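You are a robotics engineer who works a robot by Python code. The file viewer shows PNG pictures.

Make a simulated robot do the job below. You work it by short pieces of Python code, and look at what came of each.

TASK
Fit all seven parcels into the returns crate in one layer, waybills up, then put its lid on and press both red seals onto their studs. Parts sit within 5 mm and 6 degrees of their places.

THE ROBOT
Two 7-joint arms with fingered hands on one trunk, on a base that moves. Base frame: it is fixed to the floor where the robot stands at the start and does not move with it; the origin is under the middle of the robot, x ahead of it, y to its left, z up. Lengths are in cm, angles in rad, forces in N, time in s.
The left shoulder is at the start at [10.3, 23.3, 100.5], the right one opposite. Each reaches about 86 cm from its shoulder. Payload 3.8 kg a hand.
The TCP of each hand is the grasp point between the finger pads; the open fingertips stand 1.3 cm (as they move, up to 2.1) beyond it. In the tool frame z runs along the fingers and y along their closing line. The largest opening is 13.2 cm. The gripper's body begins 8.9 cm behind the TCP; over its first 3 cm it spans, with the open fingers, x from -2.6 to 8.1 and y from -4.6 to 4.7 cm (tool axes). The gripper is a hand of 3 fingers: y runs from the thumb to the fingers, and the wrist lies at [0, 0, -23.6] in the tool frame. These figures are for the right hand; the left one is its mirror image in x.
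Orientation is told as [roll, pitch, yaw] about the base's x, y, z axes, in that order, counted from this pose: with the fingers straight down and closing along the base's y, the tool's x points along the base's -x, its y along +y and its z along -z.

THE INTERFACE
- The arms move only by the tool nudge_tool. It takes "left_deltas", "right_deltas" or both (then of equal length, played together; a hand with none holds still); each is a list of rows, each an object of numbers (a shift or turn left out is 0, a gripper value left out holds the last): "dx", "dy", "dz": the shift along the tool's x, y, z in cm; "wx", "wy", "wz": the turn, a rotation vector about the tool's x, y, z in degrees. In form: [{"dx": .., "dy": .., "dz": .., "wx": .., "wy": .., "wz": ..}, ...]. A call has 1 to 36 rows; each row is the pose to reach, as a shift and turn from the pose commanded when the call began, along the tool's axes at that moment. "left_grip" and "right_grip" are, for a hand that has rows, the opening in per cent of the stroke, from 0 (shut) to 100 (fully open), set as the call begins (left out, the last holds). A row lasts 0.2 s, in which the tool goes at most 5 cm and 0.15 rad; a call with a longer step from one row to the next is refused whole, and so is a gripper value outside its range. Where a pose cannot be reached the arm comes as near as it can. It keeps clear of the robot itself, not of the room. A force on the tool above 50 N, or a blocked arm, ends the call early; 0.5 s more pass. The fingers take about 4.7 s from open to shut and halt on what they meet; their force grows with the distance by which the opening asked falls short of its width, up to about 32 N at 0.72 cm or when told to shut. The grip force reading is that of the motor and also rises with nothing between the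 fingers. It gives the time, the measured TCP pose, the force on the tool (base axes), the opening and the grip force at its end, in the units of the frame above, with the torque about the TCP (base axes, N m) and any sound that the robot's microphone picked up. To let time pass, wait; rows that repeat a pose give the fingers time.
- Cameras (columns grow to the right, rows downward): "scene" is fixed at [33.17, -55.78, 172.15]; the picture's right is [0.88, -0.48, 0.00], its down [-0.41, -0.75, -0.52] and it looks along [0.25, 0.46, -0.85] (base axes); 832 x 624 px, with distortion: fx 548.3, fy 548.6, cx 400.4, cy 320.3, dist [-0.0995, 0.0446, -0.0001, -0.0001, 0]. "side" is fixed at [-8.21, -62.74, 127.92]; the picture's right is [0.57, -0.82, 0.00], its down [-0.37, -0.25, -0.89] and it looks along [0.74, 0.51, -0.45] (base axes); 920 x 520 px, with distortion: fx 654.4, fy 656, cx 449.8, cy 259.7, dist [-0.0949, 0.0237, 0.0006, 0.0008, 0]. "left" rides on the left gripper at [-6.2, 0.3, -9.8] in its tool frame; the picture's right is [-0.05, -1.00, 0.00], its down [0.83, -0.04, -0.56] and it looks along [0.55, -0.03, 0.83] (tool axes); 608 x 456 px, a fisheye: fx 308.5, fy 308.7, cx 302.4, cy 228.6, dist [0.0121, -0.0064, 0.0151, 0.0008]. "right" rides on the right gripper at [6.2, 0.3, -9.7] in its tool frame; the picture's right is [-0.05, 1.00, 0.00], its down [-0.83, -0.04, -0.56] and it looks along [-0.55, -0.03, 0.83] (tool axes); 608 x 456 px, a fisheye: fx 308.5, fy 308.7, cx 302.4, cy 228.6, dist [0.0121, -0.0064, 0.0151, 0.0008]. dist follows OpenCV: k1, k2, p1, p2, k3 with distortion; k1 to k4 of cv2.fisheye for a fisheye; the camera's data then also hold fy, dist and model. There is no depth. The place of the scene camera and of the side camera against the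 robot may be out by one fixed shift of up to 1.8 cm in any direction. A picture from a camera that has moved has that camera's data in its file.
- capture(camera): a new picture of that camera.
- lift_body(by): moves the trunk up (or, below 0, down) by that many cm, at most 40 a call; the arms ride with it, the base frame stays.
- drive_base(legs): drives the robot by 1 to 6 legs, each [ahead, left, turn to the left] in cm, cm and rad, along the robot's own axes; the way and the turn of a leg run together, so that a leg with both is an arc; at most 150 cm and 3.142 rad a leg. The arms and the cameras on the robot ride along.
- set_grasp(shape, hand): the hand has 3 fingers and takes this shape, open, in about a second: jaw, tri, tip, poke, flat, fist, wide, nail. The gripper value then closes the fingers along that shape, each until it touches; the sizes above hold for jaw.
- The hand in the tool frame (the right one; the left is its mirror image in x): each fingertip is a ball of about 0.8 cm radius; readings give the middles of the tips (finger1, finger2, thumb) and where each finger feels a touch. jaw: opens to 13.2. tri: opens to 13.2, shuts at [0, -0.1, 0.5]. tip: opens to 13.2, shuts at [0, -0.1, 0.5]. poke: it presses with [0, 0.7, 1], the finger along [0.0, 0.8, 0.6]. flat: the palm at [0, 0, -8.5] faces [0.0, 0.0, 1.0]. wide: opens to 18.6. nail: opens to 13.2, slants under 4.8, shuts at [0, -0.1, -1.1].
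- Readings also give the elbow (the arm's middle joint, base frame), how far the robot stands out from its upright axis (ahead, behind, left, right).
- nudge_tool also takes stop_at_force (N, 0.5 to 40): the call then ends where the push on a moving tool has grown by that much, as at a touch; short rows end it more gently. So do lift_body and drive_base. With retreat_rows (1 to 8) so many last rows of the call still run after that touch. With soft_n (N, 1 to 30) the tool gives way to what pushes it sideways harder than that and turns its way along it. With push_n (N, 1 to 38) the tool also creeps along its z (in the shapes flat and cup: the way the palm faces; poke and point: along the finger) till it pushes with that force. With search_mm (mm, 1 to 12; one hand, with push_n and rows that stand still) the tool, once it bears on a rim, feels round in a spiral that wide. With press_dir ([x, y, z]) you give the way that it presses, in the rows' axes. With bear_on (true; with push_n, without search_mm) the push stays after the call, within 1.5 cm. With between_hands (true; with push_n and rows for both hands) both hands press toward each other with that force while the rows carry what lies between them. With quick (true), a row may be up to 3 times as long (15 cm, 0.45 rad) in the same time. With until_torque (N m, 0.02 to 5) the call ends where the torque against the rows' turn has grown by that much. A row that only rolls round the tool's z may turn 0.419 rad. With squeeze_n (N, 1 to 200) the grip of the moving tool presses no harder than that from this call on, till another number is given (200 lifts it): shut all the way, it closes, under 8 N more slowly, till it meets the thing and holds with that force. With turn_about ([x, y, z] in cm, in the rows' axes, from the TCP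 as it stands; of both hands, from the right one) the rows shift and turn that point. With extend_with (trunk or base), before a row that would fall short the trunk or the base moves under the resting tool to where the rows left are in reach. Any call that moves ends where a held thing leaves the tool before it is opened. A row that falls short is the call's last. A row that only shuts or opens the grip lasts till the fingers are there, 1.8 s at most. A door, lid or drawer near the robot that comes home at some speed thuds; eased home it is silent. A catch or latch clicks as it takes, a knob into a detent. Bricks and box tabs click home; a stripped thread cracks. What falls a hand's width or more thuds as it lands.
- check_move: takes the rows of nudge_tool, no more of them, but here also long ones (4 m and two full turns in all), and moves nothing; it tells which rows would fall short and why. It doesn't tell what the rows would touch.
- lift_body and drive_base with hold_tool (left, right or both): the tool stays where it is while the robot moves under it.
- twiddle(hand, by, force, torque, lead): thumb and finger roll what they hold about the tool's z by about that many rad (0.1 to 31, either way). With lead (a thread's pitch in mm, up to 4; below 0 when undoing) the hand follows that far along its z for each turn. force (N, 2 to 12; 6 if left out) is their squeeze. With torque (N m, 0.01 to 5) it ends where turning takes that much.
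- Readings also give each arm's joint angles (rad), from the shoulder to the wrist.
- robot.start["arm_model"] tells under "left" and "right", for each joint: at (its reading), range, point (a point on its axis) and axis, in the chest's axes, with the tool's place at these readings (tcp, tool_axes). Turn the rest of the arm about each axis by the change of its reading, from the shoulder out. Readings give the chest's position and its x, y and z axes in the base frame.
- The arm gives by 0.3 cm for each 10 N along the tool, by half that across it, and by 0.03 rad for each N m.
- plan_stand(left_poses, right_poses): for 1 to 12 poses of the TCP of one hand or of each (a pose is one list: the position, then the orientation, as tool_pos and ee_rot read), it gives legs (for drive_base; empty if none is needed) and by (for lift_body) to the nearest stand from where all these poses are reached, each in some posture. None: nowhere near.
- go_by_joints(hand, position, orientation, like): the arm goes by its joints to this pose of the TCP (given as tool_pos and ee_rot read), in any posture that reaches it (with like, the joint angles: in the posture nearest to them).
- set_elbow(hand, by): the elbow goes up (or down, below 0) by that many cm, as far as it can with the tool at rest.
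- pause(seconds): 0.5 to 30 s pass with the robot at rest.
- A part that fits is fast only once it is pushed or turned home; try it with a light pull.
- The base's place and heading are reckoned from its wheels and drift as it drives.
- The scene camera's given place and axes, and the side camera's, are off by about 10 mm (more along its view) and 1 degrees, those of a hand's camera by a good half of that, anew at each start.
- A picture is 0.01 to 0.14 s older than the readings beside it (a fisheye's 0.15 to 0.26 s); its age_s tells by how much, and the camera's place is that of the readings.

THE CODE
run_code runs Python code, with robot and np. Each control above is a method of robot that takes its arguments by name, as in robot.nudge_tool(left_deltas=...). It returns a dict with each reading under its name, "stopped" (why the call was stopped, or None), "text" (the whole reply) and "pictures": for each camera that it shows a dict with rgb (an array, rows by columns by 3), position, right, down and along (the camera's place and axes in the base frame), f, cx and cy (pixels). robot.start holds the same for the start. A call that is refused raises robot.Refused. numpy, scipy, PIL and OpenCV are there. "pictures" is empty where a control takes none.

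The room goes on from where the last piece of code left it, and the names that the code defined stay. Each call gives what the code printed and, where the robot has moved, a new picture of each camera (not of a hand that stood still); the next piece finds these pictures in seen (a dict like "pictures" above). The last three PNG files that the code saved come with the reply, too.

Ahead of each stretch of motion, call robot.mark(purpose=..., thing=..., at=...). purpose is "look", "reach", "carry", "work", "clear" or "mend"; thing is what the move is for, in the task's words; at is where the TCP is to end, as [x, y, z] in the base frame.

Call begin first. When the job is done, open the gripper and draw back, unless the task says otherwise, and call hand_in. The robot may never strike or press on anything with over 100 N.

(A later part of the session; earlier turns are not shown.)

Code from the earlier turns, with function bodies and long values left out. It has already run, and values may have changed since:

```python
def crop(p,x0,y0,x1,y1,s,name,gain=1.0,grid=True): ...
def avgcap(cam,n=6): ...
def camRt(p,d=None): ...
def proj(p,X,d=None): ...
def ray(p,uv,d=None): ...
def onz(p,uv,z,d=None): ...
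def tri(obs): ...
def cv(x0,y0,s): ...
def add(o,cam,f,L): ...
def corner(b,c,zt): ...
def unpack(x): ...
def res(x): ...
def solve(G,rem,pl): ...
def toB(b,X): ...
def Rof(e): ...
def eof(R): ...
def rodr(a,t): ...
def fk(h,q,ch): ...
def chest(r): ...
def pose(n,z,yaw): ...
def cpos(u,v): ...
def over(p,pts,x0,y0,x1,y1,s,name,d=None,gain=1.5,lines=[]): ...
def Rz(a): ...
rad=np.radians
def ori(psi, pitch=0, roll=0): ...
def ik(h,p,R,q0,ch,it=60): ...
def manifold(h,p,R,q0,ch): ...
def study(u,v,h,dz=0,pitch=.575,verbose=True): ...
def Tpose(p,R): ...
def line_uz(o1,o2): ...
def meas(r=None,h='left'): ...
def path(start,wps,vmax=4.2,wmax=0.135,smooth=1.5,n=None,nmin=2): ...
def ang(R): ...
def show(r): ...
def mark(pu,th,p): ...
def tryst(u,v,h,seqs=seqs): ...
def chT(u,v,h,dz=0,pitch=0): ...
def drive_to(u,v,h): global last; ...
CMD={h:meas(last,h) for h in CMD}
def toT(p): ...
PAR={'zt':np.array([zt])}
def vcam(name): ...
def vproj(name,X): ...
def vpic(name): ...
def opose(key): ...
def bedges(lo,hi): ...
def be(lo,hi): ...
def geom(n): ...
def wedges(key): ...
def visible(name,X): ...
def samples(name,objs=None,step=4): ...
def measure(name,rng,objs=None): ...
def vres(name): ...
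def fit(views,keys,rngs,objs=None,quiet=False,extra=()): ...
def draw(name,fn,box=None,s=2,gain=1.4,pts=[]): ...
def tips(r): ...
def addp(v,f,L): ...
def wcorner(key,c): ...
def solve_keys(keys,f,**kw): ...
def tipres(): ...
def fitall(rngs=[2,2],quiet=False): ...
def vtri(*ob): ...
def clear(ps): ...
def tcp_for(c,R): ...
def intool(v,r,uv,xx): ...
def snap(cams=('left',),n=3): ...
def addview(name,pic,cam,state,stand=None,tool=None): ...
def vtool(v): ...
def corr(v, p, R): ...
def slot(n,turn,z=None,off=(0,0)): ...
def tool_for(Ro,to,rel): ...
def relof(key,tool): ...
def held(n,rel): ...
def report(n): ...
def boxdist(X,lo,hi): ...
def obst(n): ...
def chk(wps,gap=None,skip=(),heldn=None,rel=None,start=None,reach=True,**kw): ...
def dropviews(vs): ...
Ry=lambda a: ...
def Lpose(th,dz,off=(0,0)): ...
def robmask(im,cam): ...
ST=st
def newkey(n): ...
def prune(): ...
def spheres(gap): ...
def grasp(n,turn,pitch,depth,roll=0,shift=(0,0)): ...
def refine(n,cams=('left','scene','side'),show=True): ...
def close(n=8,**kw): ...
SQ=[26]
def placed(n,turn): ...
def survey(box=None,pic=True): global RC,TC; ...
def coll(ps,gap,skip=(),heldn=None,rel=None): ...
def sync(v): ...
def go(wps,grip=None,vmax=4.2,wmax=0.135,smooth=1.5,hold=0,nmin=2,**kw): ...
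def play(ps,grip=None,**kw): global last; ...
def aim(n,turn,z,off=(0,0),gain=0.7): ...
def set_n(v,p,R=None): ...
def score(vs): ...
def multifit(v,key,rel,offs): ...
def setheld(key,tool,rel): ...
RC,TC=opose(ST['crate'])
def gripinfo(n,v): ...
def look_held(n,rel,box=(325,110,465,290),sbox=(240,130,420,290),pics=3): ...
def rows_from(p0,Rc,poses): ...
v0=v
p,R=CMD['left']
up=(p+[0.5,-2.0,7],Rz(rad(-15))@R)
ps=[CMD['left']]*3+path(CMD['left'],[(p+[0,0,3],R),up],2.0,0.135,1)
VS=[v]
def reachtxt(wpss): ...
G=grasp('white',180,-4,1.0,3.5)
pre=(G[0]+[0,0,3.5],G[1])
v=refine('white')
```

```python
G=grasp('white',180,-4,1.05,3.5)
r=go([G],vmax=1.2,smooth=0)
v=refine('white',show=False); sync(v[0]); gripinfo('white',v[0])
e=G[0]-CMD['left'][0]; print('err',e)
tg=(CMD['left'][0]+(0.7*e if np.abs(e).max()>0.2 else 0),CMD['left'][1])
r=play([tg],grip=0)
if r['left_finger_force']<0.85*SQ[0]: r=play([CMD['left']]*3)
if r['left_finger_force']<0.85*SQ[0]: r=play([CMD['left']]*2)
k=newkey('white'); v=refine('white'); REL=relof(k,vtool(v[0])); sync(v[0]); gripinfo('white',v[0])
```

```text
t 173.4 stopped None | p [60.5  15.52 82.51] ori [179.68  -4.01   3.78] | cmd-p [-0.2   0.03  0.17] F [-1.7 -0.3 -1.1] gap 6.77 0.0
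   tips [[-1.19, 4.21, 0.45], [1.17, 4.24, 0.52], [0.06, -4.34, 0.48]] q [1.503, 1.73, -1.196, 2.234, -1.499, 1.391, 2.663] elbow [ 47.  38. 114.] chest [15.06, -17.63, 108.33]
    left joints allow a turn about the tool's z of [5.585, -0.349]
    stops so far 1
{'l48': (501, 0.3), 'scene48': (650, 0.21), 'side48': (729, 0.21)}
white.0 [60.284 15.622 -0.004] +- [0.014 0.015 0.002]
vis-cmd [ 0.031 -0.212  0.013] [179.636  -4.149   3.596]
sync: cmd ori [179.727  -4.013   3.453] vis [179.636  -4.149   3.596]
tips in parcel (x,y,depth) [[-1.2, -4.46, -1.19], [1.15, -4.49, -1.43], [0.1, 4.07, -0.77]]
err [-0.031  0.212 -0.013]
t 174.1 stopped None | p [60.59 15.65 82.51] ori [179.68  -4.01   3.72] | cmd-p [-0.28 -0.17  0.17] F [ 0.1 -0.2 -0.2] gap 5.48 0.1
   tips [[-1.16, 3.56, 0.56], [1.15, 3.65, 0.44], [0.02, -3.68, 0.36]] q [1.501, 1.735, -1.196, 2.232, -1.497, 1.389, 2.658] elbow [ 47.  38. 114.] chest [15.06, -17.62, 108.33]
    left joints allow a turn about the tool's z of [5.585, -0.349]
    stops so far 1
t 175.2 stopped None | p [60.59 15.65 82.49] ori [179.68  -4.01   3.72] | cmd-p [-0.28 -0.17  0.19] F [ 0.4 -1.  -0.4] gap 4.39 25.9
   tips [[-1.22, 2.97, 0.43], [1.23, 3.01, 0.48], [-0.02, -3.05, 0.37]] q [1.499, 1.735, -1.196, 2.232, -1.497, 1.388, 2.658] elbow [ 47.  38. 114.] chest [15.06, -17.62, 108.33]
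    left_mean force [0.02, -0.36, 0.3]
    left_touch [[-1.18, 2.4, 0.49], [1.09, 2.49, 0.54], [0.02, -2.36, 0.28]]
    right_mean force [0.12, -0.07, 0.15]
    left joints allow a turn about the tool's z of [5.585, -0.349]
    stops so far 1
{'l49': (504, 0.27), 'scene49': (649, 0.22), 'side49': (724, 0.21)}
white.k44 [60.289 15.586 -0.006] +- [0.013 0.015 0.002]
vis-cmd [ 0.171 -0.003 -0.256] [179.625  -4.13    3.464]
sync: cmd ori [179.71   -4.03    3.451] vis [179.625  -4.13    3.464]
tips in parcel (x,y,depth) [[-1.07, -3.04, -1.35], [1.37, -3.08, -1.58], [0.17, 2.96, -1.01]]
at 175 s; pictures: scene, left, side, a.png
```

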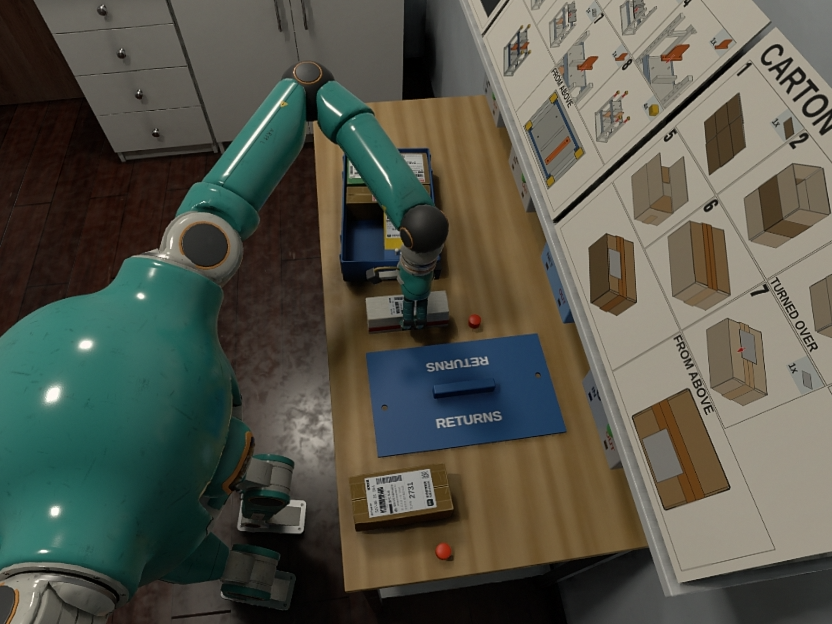

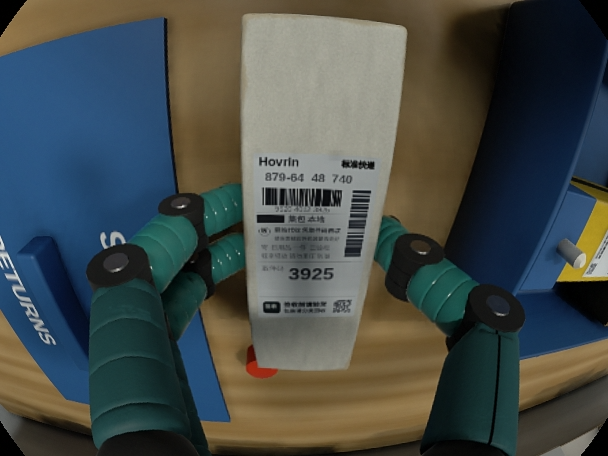

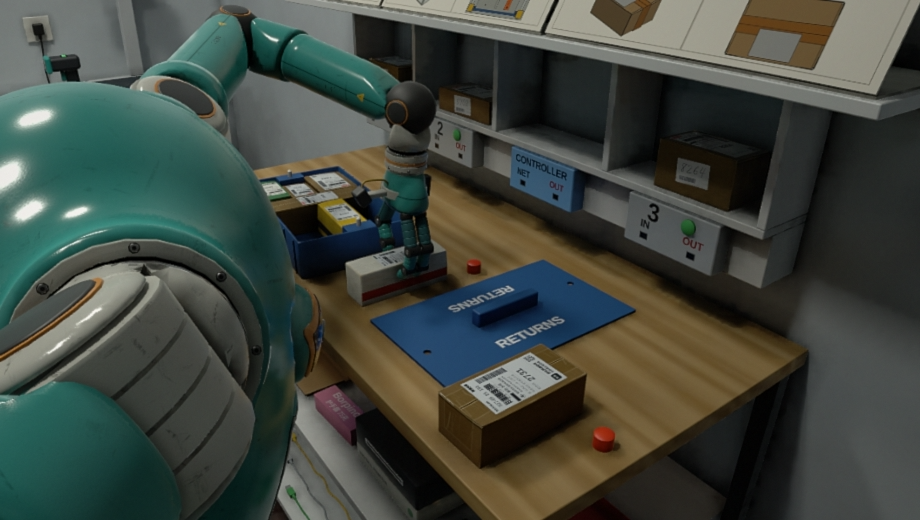

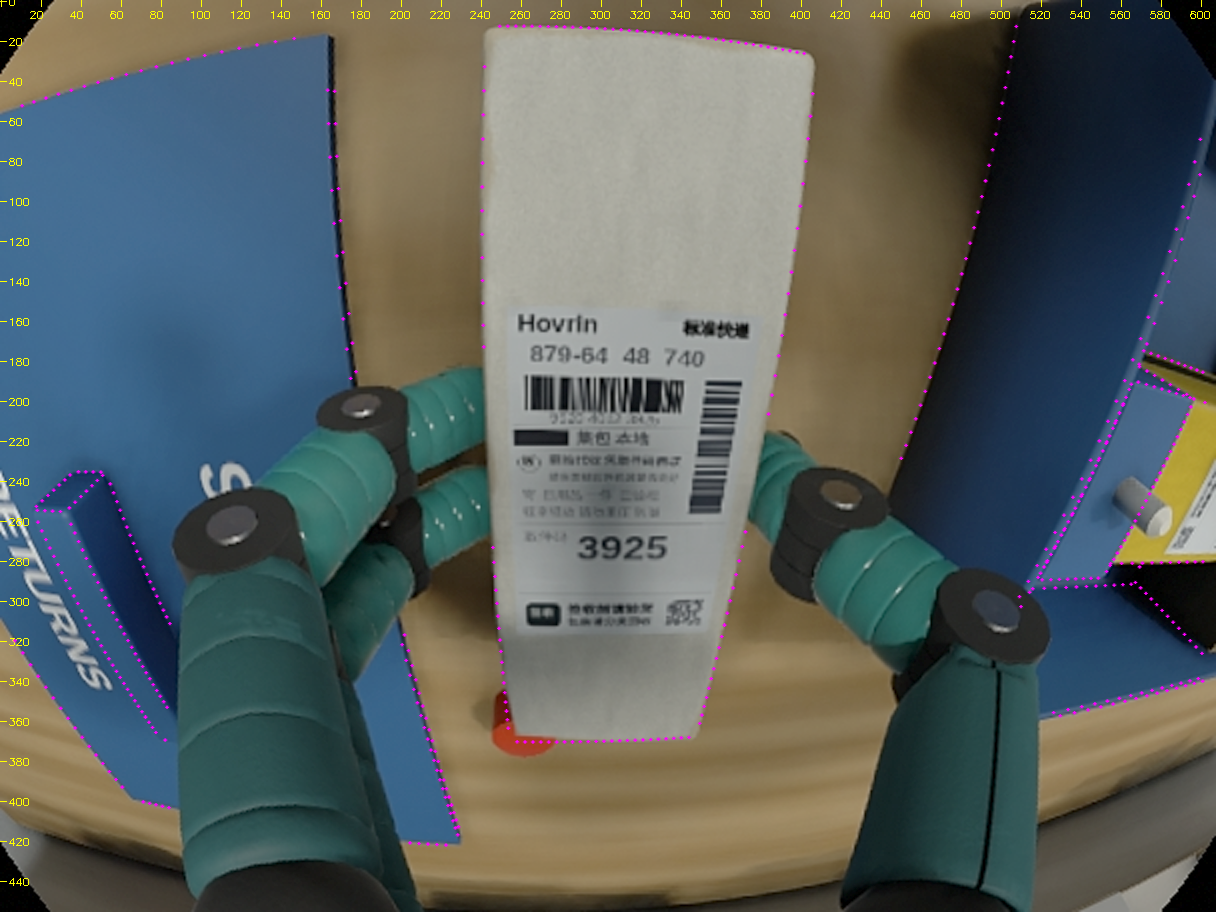

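```python
VS.append(v)
p,R=CMD['left']
H=tool_for(*slot('white',-90,7.7),REL); L=tool_for(*slot('white',-90,3.3),REL)
wps=[(p+[0.3,0,6],R),(p+[2,3,10.5],Rz(rad(-25))@R),(H[0]+[0.3,-1,2.6],H[1]),H]
chk(wps,heldn='white',rel=REL,vmax=2.4,wmax=0.12,smooth=2)
mark('carry','white parcel',L[0])
r=go(wps,vmax=2.4,wmax=0.12,smooth=2)
v=look_held('white',REL)
```

```text
20 {'held-table': (0.23, 0), 'held-crate': (1.24, 59), 'held-yellow': (1.77, 59), 'held-long': (1.99, 59)} every row is in reach
t 179.5 stopped None | p [65.18 32.88 90.29] ori [85.2  -4.41  3.5 ] | cmd-p [ 0.15 -0.23 -0.16] F [-0.2 -0.5 -1.1] gap 4.39 25.9
   tips [[-1.22, 2.97, 0.43], [1.23, 3.01, 0.48], [-0.02, -3.05, 0.37]] q [1.55, 2.124, -1.257, 1.957, -1.346, 1.309, 0.372] elbow [ 36.  41. 120.] chest [15.2, -17.5, 108.09]
    left_touch [[-1.16, 2.5, 0.45], [1.08, 2.51, 0.52], [-0.02, -2.29, 0.27]]
    left joints allow a turn about the tool's z of [3.316, -2.618]
    stops so far 1
[(1542, [0.07, -0.02, 0.14]), (1542, [0.07, -0.02, 0.14]), (1542, [0.07, -0.02, 0.14]), (1542, [0.07, -0.02, 0.14]), (1542, [0.07, -0.02, 0.14])]
white off [-0.1   0.22] z 8.0 yaw 0.34 lean(u,v) [-1.  -0.4]
in-hand change [ 0.005 -0.124 -0.013] [ 0.972 -0.108 -0.004] vis-meas [-0.057 -0.005  0.121]
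at 180 s; pictures: scene, left, side, a.png, b.png, c.png
```

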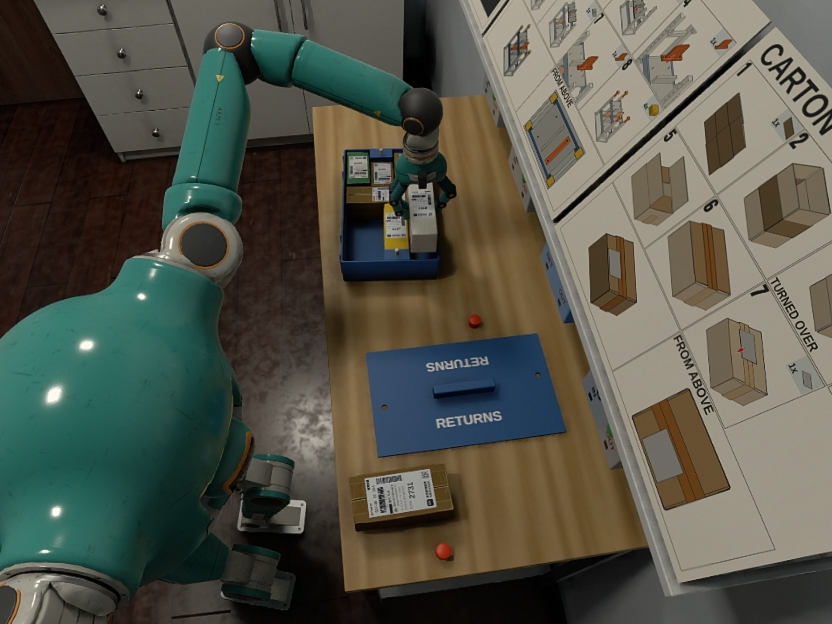

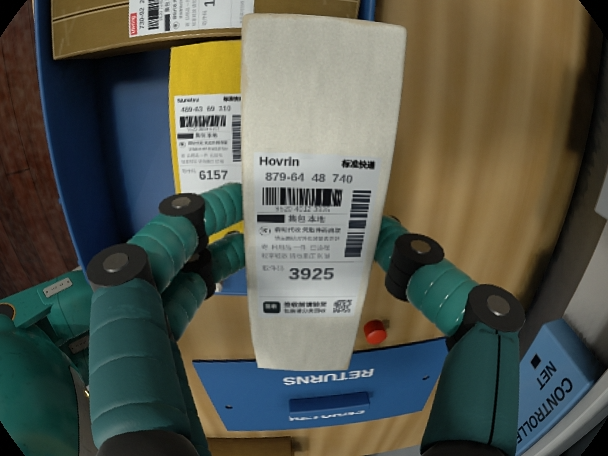

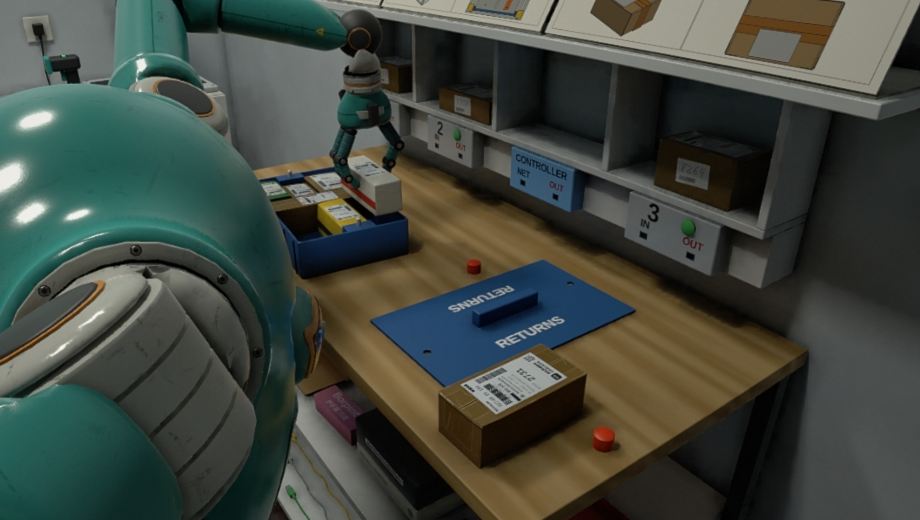

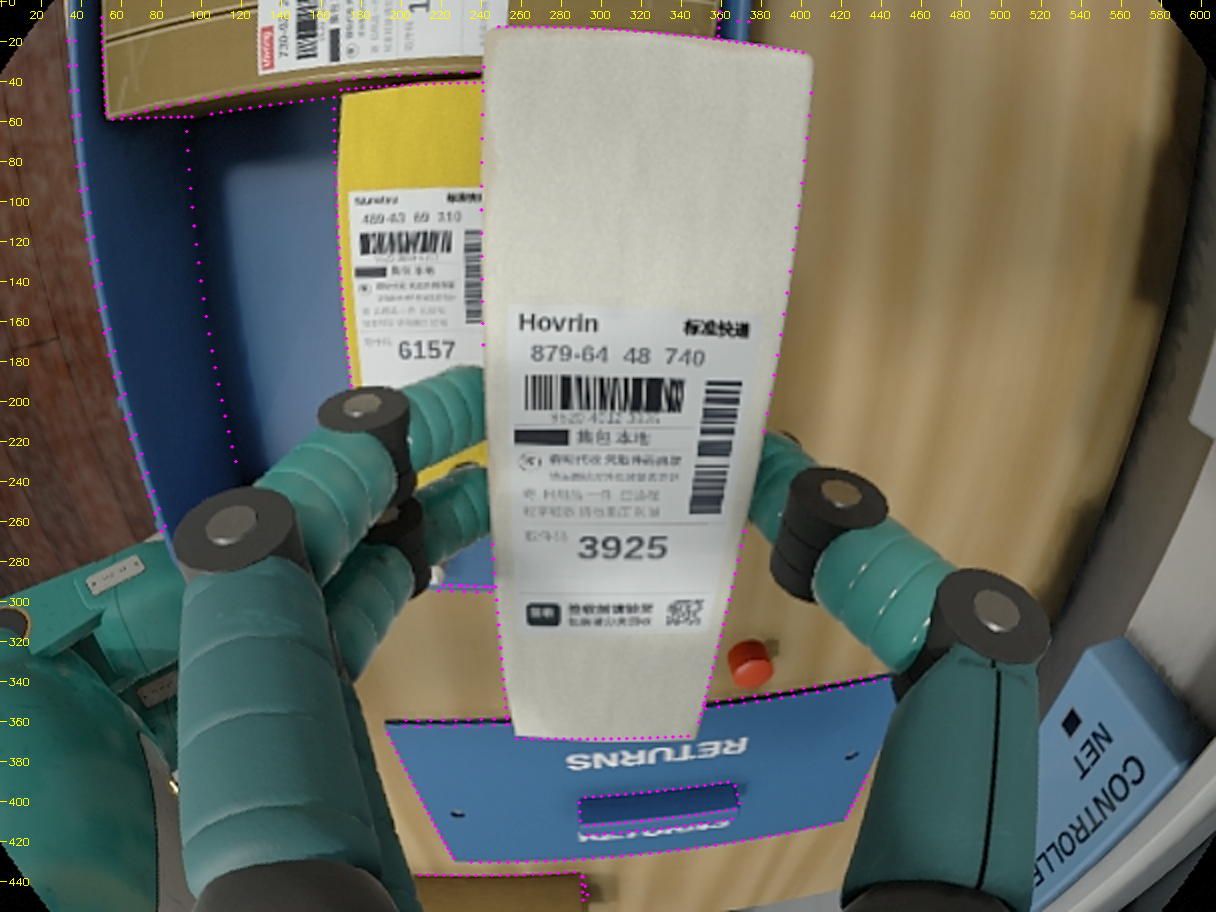

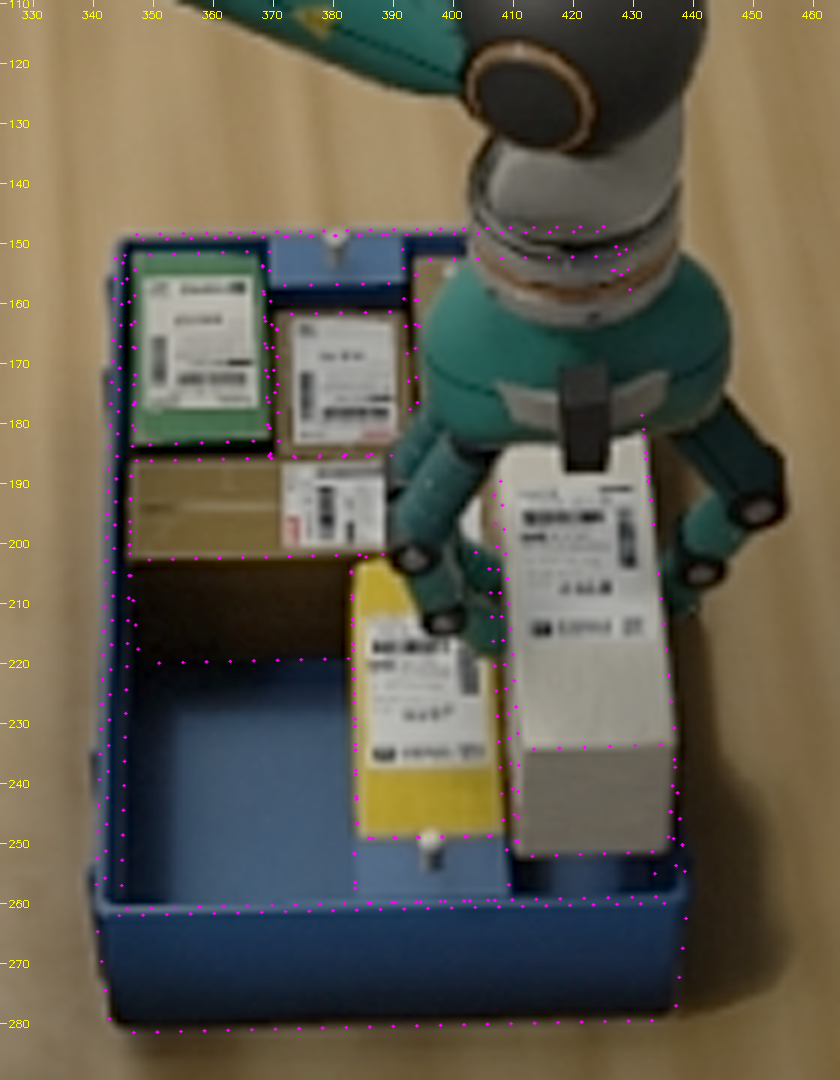

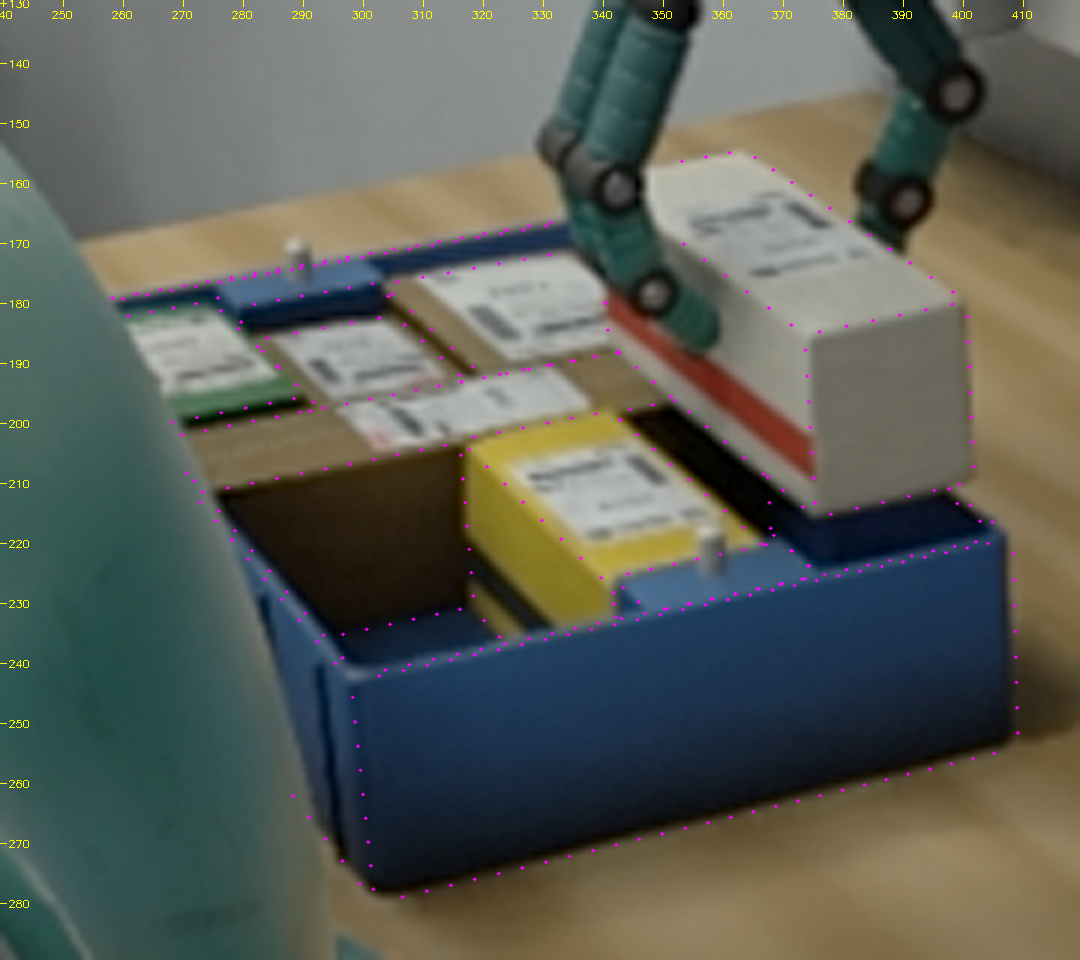

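```python
sync(v[0]); REL=relof(ST['white'],vtool(v[0]))
r=go([aim('white',-90,7.0,(0.03,-0.03),0.8)],vmax=.5,smooth=0,stop_at_force=4)
v0=v; v=look_held('white',REL,pics=2)
```

```text
sync: cmd ori [85.09  -4.333  3.599] vis [85.2   -4.386  3.504]
t 181.0 stopped None | p [65.4  32.65 89.35] ori [84.75 -4.41  2.98] | cmd-p [-0.1  -0.02  0.06] F [ 0.2 -1.2 -0.9] gap 4.39 26.2
   tips [[-1.22, 2.97, 0.43], [1.23, 3.01, 0.48], [-0.02, -3.05, 0.37]] q [1.536, 2.101, -1.264, 1.951, -1.356, 1.297, 0.377] elbow [ 37.  41. 119.] chest [15.2, -17.5, 108.09]
    left_touch [[-1.13, 2.55, 0.51], [1.06, 2.56, 0.49], [0.01, -2.4, 0.31]]
    left joints allow a turn about the tool's z of [3.316, -2.618]
    stops so far 1
[(1526, [-0.04, -0.0, 0.03]), (1526, [-0.04, -0.0, 0.03]), (1526, [-0.04, -0.0, 0.03]), (1526, [-0.04, -0.0, 0.03]), (1526, [-0.04, -0.0, 0.03])]
white off [0.11 0.02] z 6.98 yaw -0.12 lean(u,v) [-0.9 -0.4]
in-hand change [ 0.115  0.015 -0.023] [ 0.409 -0.01   0.031] vis-meas [-0.013  0.114  0.02 ]
at 181 s; pictures: scene, left, side, a.png, b.png
```

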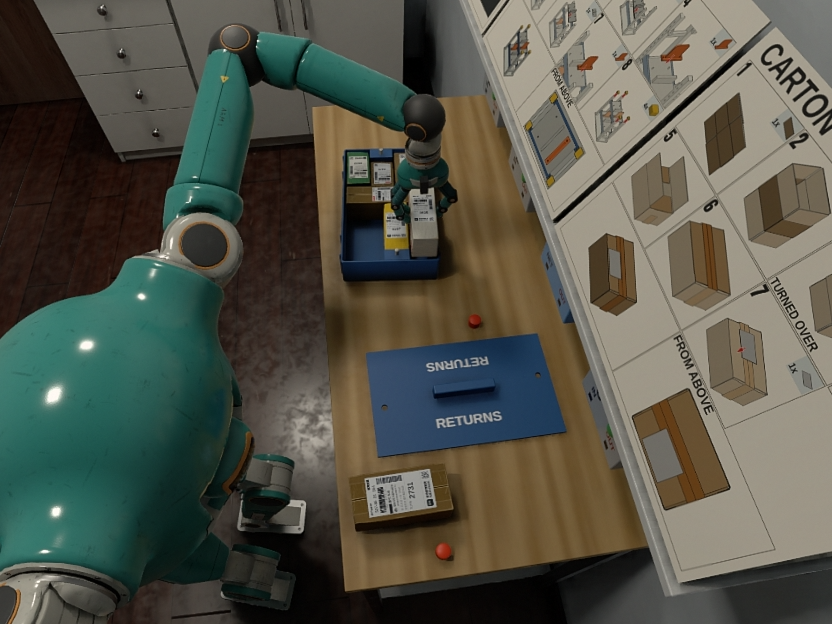

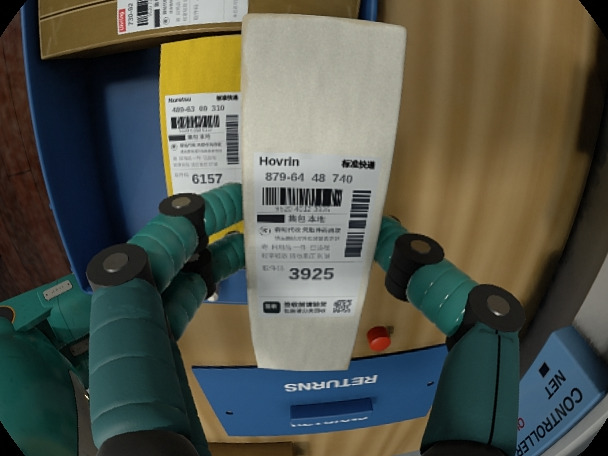

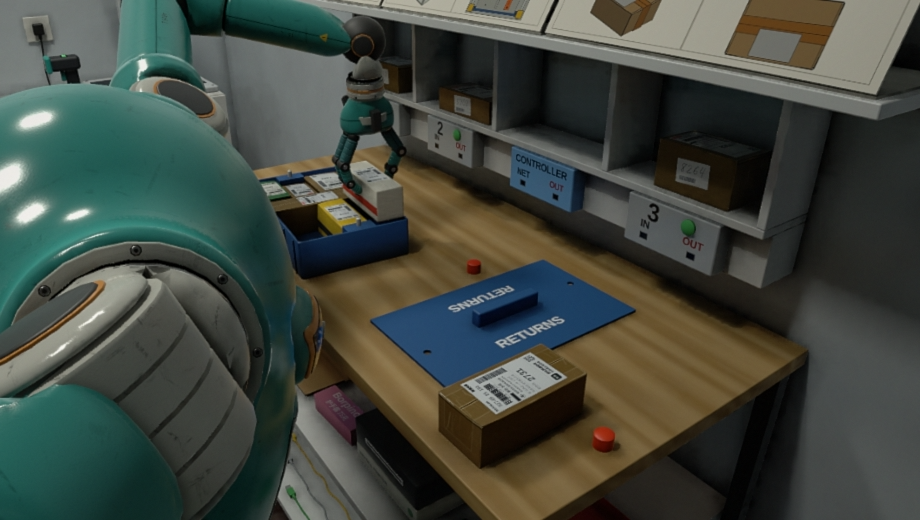

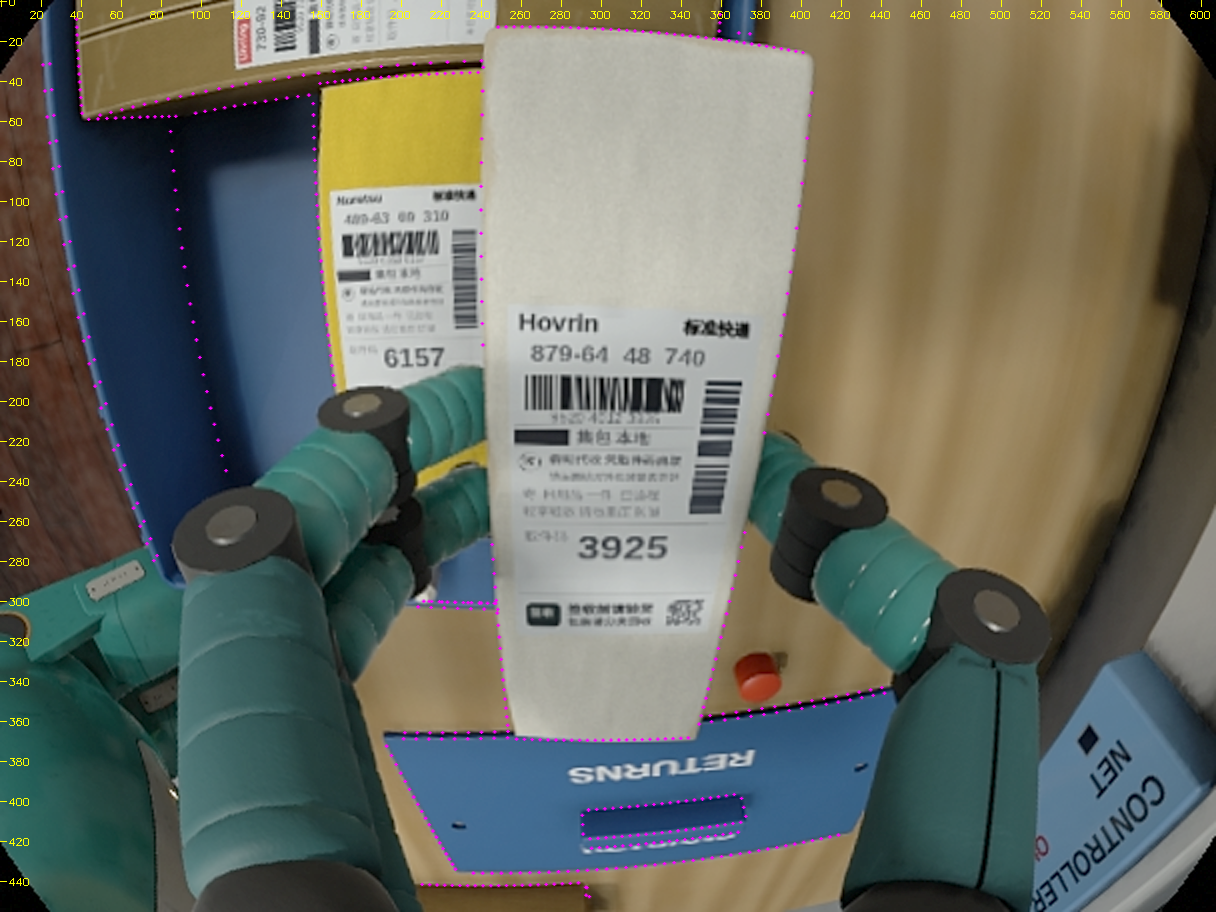

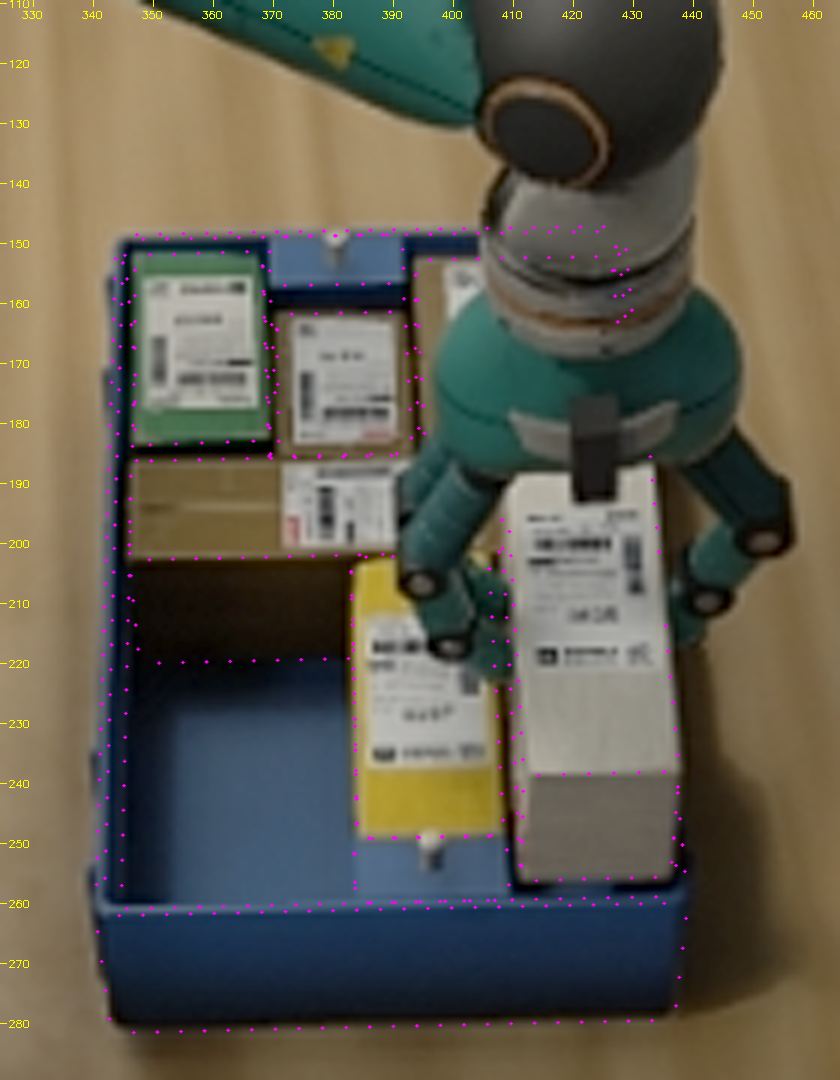

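```python
p,R=CMD['left']
r=go([(p+RC@[-0.05,-0.03,-0.4],R),(p+RC@[-0.05,-0.03,-3.6],R)],vmax=.45,smooth=0,stop_at_force=4)
dropviews(v0); v0=v; v=look_held('white',REL,pics=3)
print(coll([vtool(v[0])],4.39,skip=('white',)),coll([vtool(v[0])],6,skip=('white',)))
```

```text
t 183.5 stopped None | p [65.43 32.44 85.79] ori [84.75 -4.41  2.98] | cmd-p [-0.19  0.17  0.02] F [ 0.9 -1.  -0.2] gap 4.39 26.2
   tips [[-1.22, 2.97, 0.43], [1.23, 3.01, 0.48], [-0.02, -3.05, 0.37]] q [1.48, 2.072, -1.309, 1.96, -1.398, 1.196, 0.4] elbow [ 38.  41. 119.] chest [15.18, -17.51, 108.09]
    left_touch [[-1.19, 2.53, 0.48], [1.24, 2.66, 0.55], [0.0, -2.42, 0.29]]
    left joints allow a turn about the tool's z of [3.316, -2.618]
    stops so far 1
[(1440, [-0.05, 0.2, 0.1]), (1440, [-0.05, 0.2, 0.1]), (1440, [-0.06, 0.2, 0.1]), (1416, [-0.06, -0.01, 0.09]), (1409, [-0.08, 0.02, 0.03])]
white off [0.13 0.01] z 3.48 yaw -0.2 lean(u,v) [-1.  -0.4]
in-hand change [ 0.069 -0.016 -0.12 ] [0.593 0.032 0.037] vis-meas [-0.051  0.279 -0.013]
{'hand-crate': (0.04, 0), 'hand-yellow': (0.18, 0)} {'hand-crate': (0.34, 0), 'hand-yellow': (0.14, 0)}
at 184 s; pictures: scene, left, side, a.png, b.png, c.png
```

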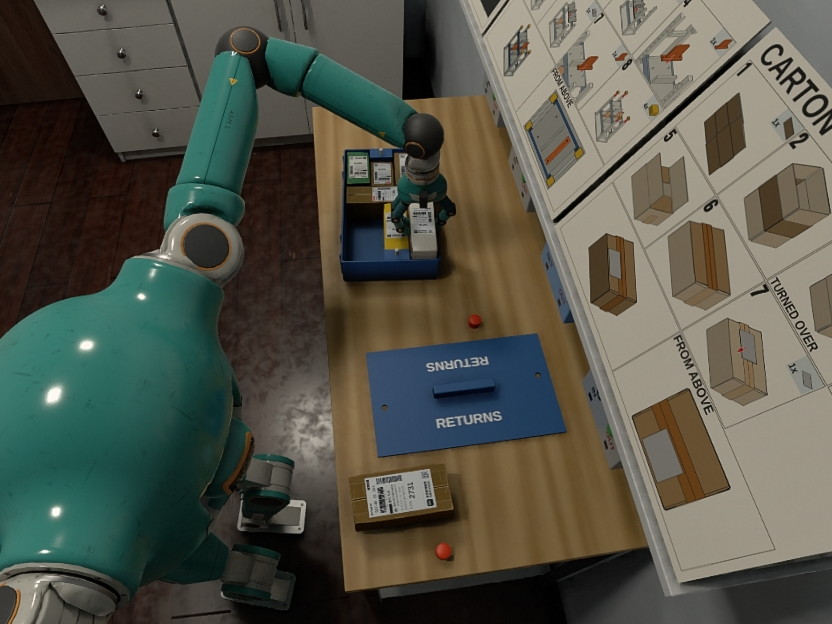

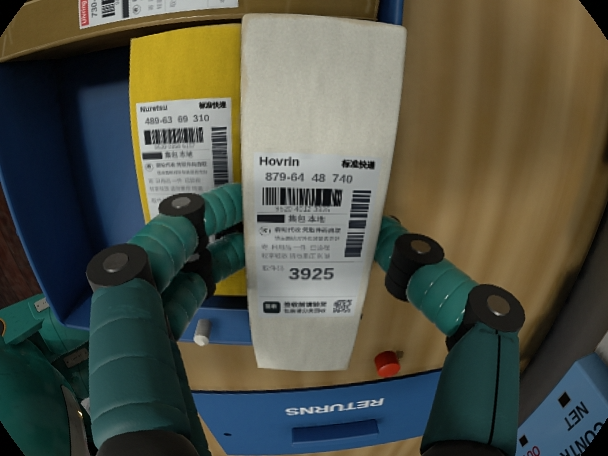

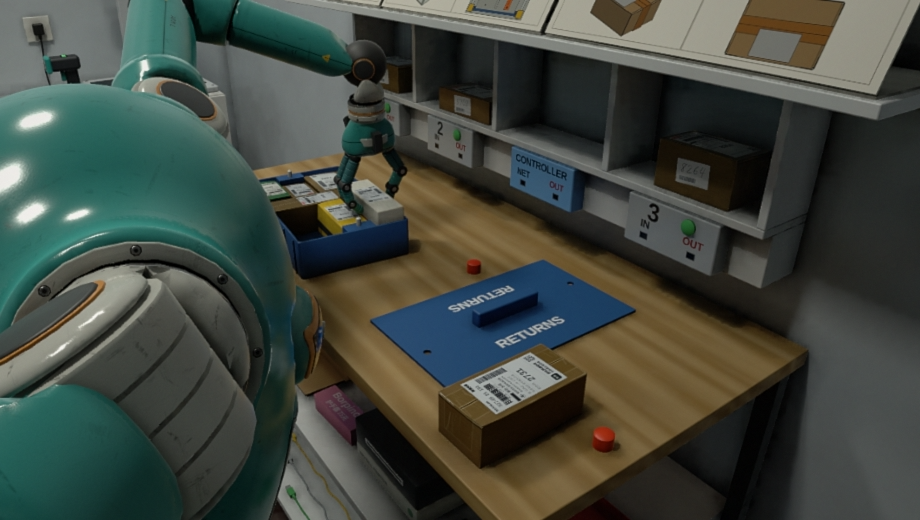

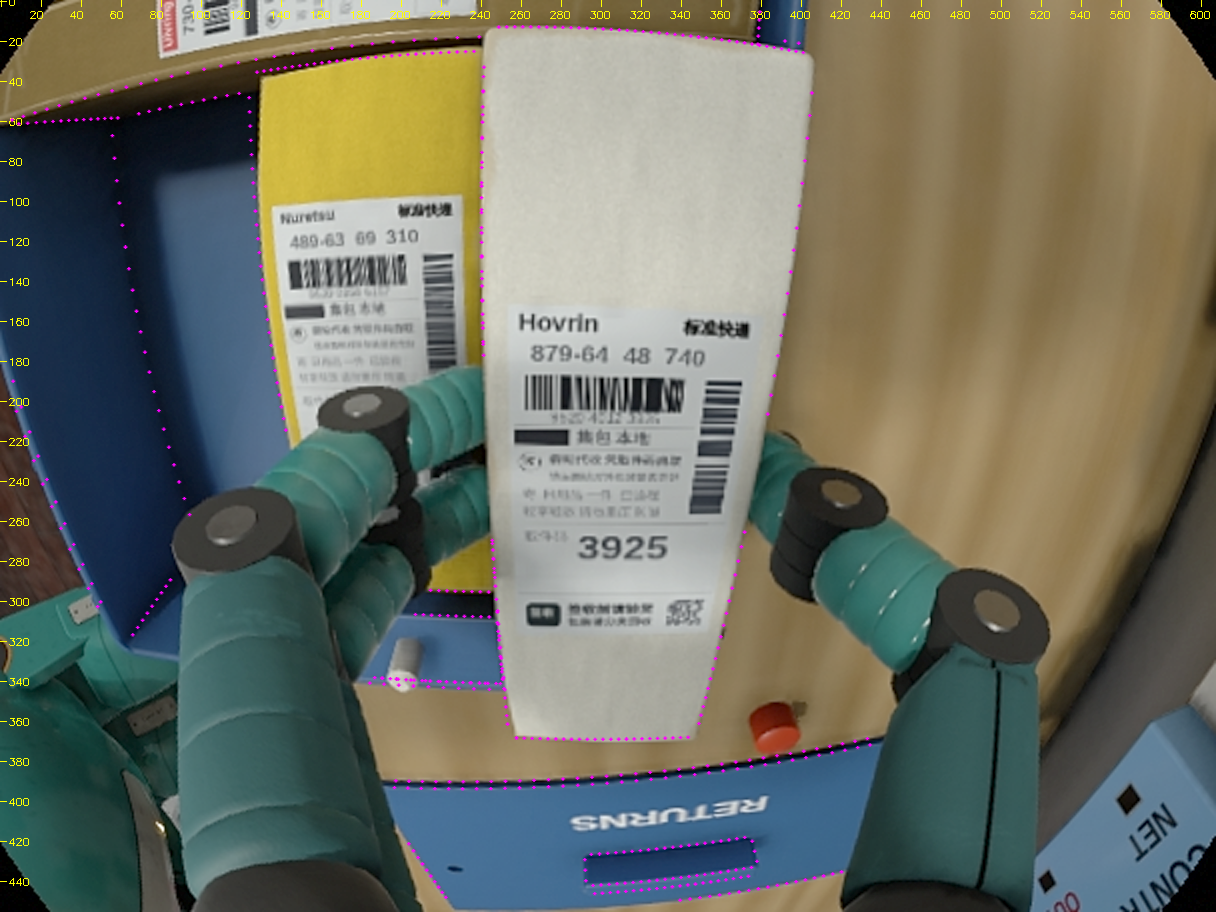

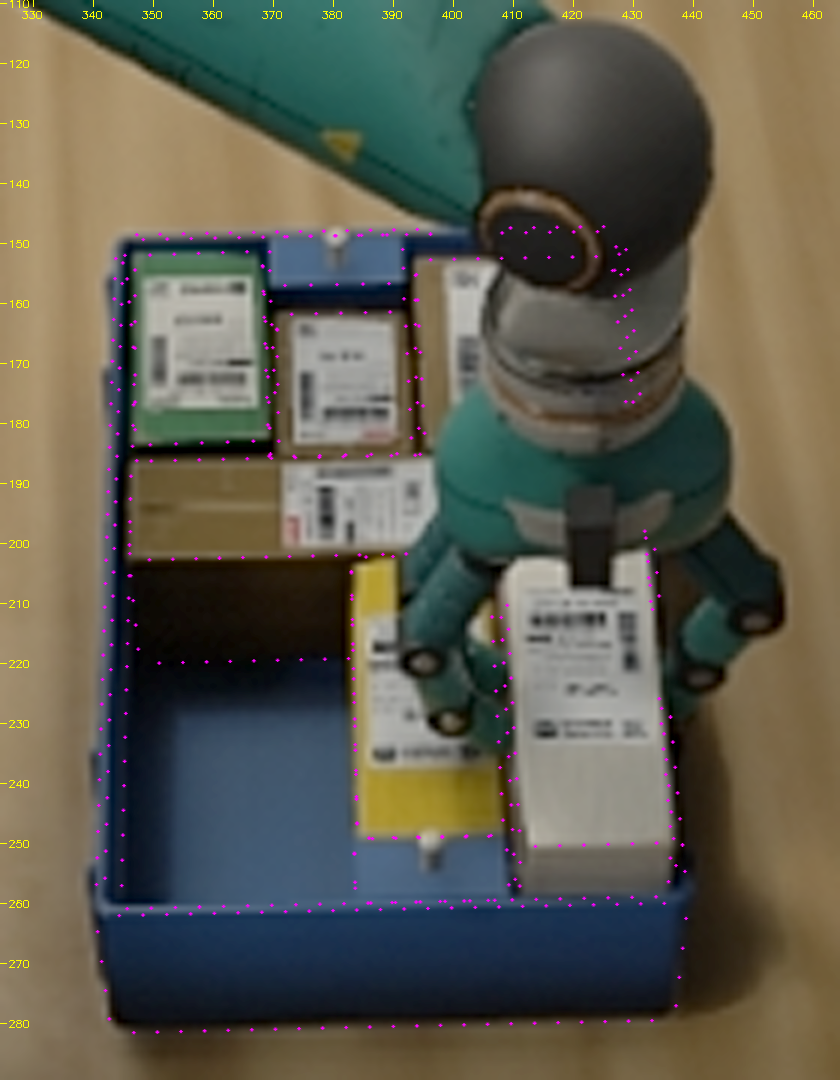

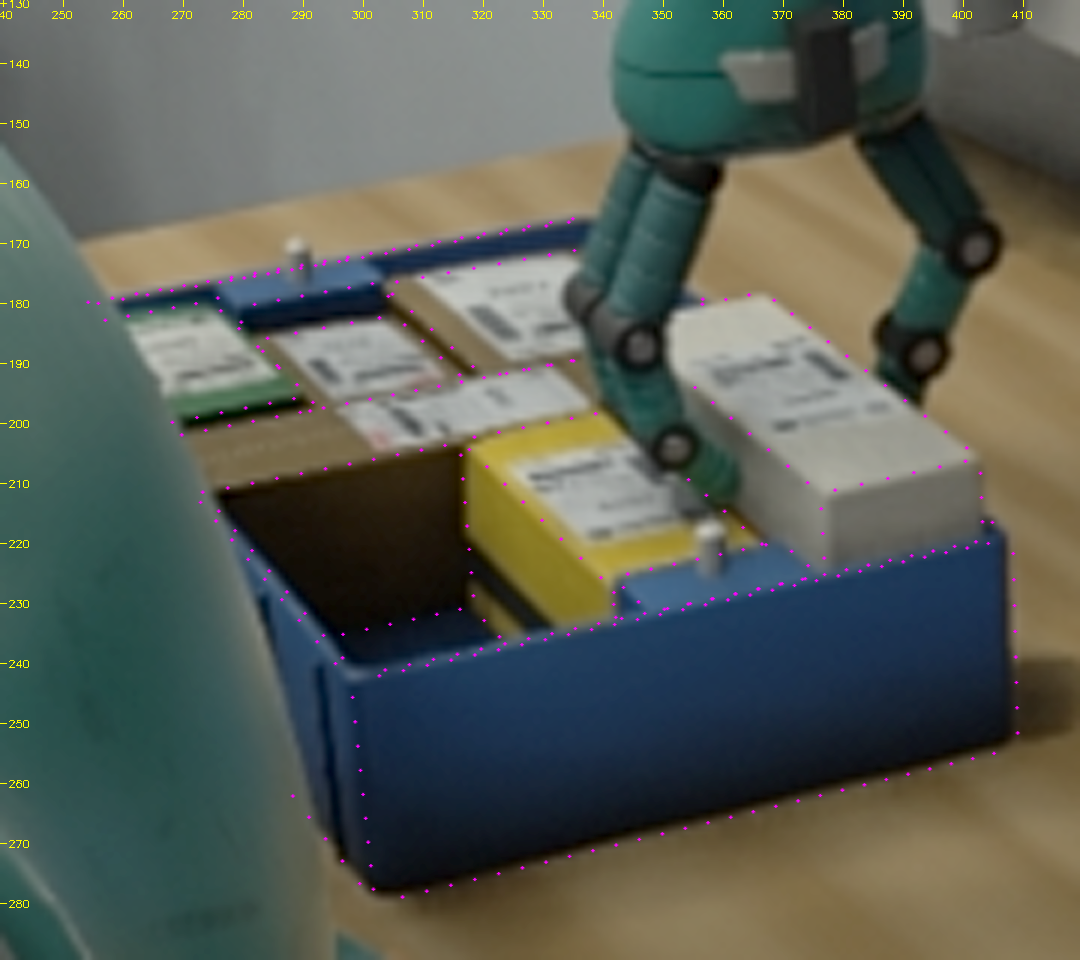

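```python
p,R=CMD['left']
up=(p+[-1,-2.0,7],Rz(rad(-12))@R)
mark('clear','white parcel',up[0])
ps=[CMD['left']]*3+path(CMD['left'],[(p+[0,0,3],R),up],2.0,0.135,1)
r=play(ps,grip=48)
dropviews(v); dropviews(v0); placed('white',-90); v=survey(); VS.append(v)
```

```text
t 186.6 stopped None | p [64.4  30.49 92.66] ori [72.66 -4.47  2.75] | cmd-p [-0.16  0.12  0.15] F [ 0.5 -0.4  0.1] gap 6.37 0.0
   tips [[-1.21, 4.02, 0.57], [1.21, 3.98, 0.61], [-0.03, -4.13, 0.33]] q [1.618, 2.129, -1.222, 2.007, -1.323, 1.389, 0.215] elbow [ 36.  41. 120.] chest [15.19, -17.51, 108.11]
    left joints allow a turn about the tool's z of [3.142, -2.793]
    stops so far 1
crate [59.708 41.216 -0.092]
white off [ 0.04 -0.1 ] z 0.36 yaw -0.32 lean(u,v) [0. 0.]
green off [-0.11  0.23] z 0.36 yaw 1.78 lean(u,v) [0. 0.]
med off [0.15 0.35] z 0.36 yaw 1.24 lean(u,v) [0. 0.]
yellow off [0.03 0.04] z 0.36 yaw 0.02 lean(u,v) [0. 0.]
small off [ 0.02 -0.24] z 0.36 yaw 1.05 lean(u,v) [0. 0.]
long off [ 0.06 -0.06] z 0.36 yaw 0.55 lean(u,v) [0. 0.]
at 187 s; pictures: scene, left, side, a.png
```

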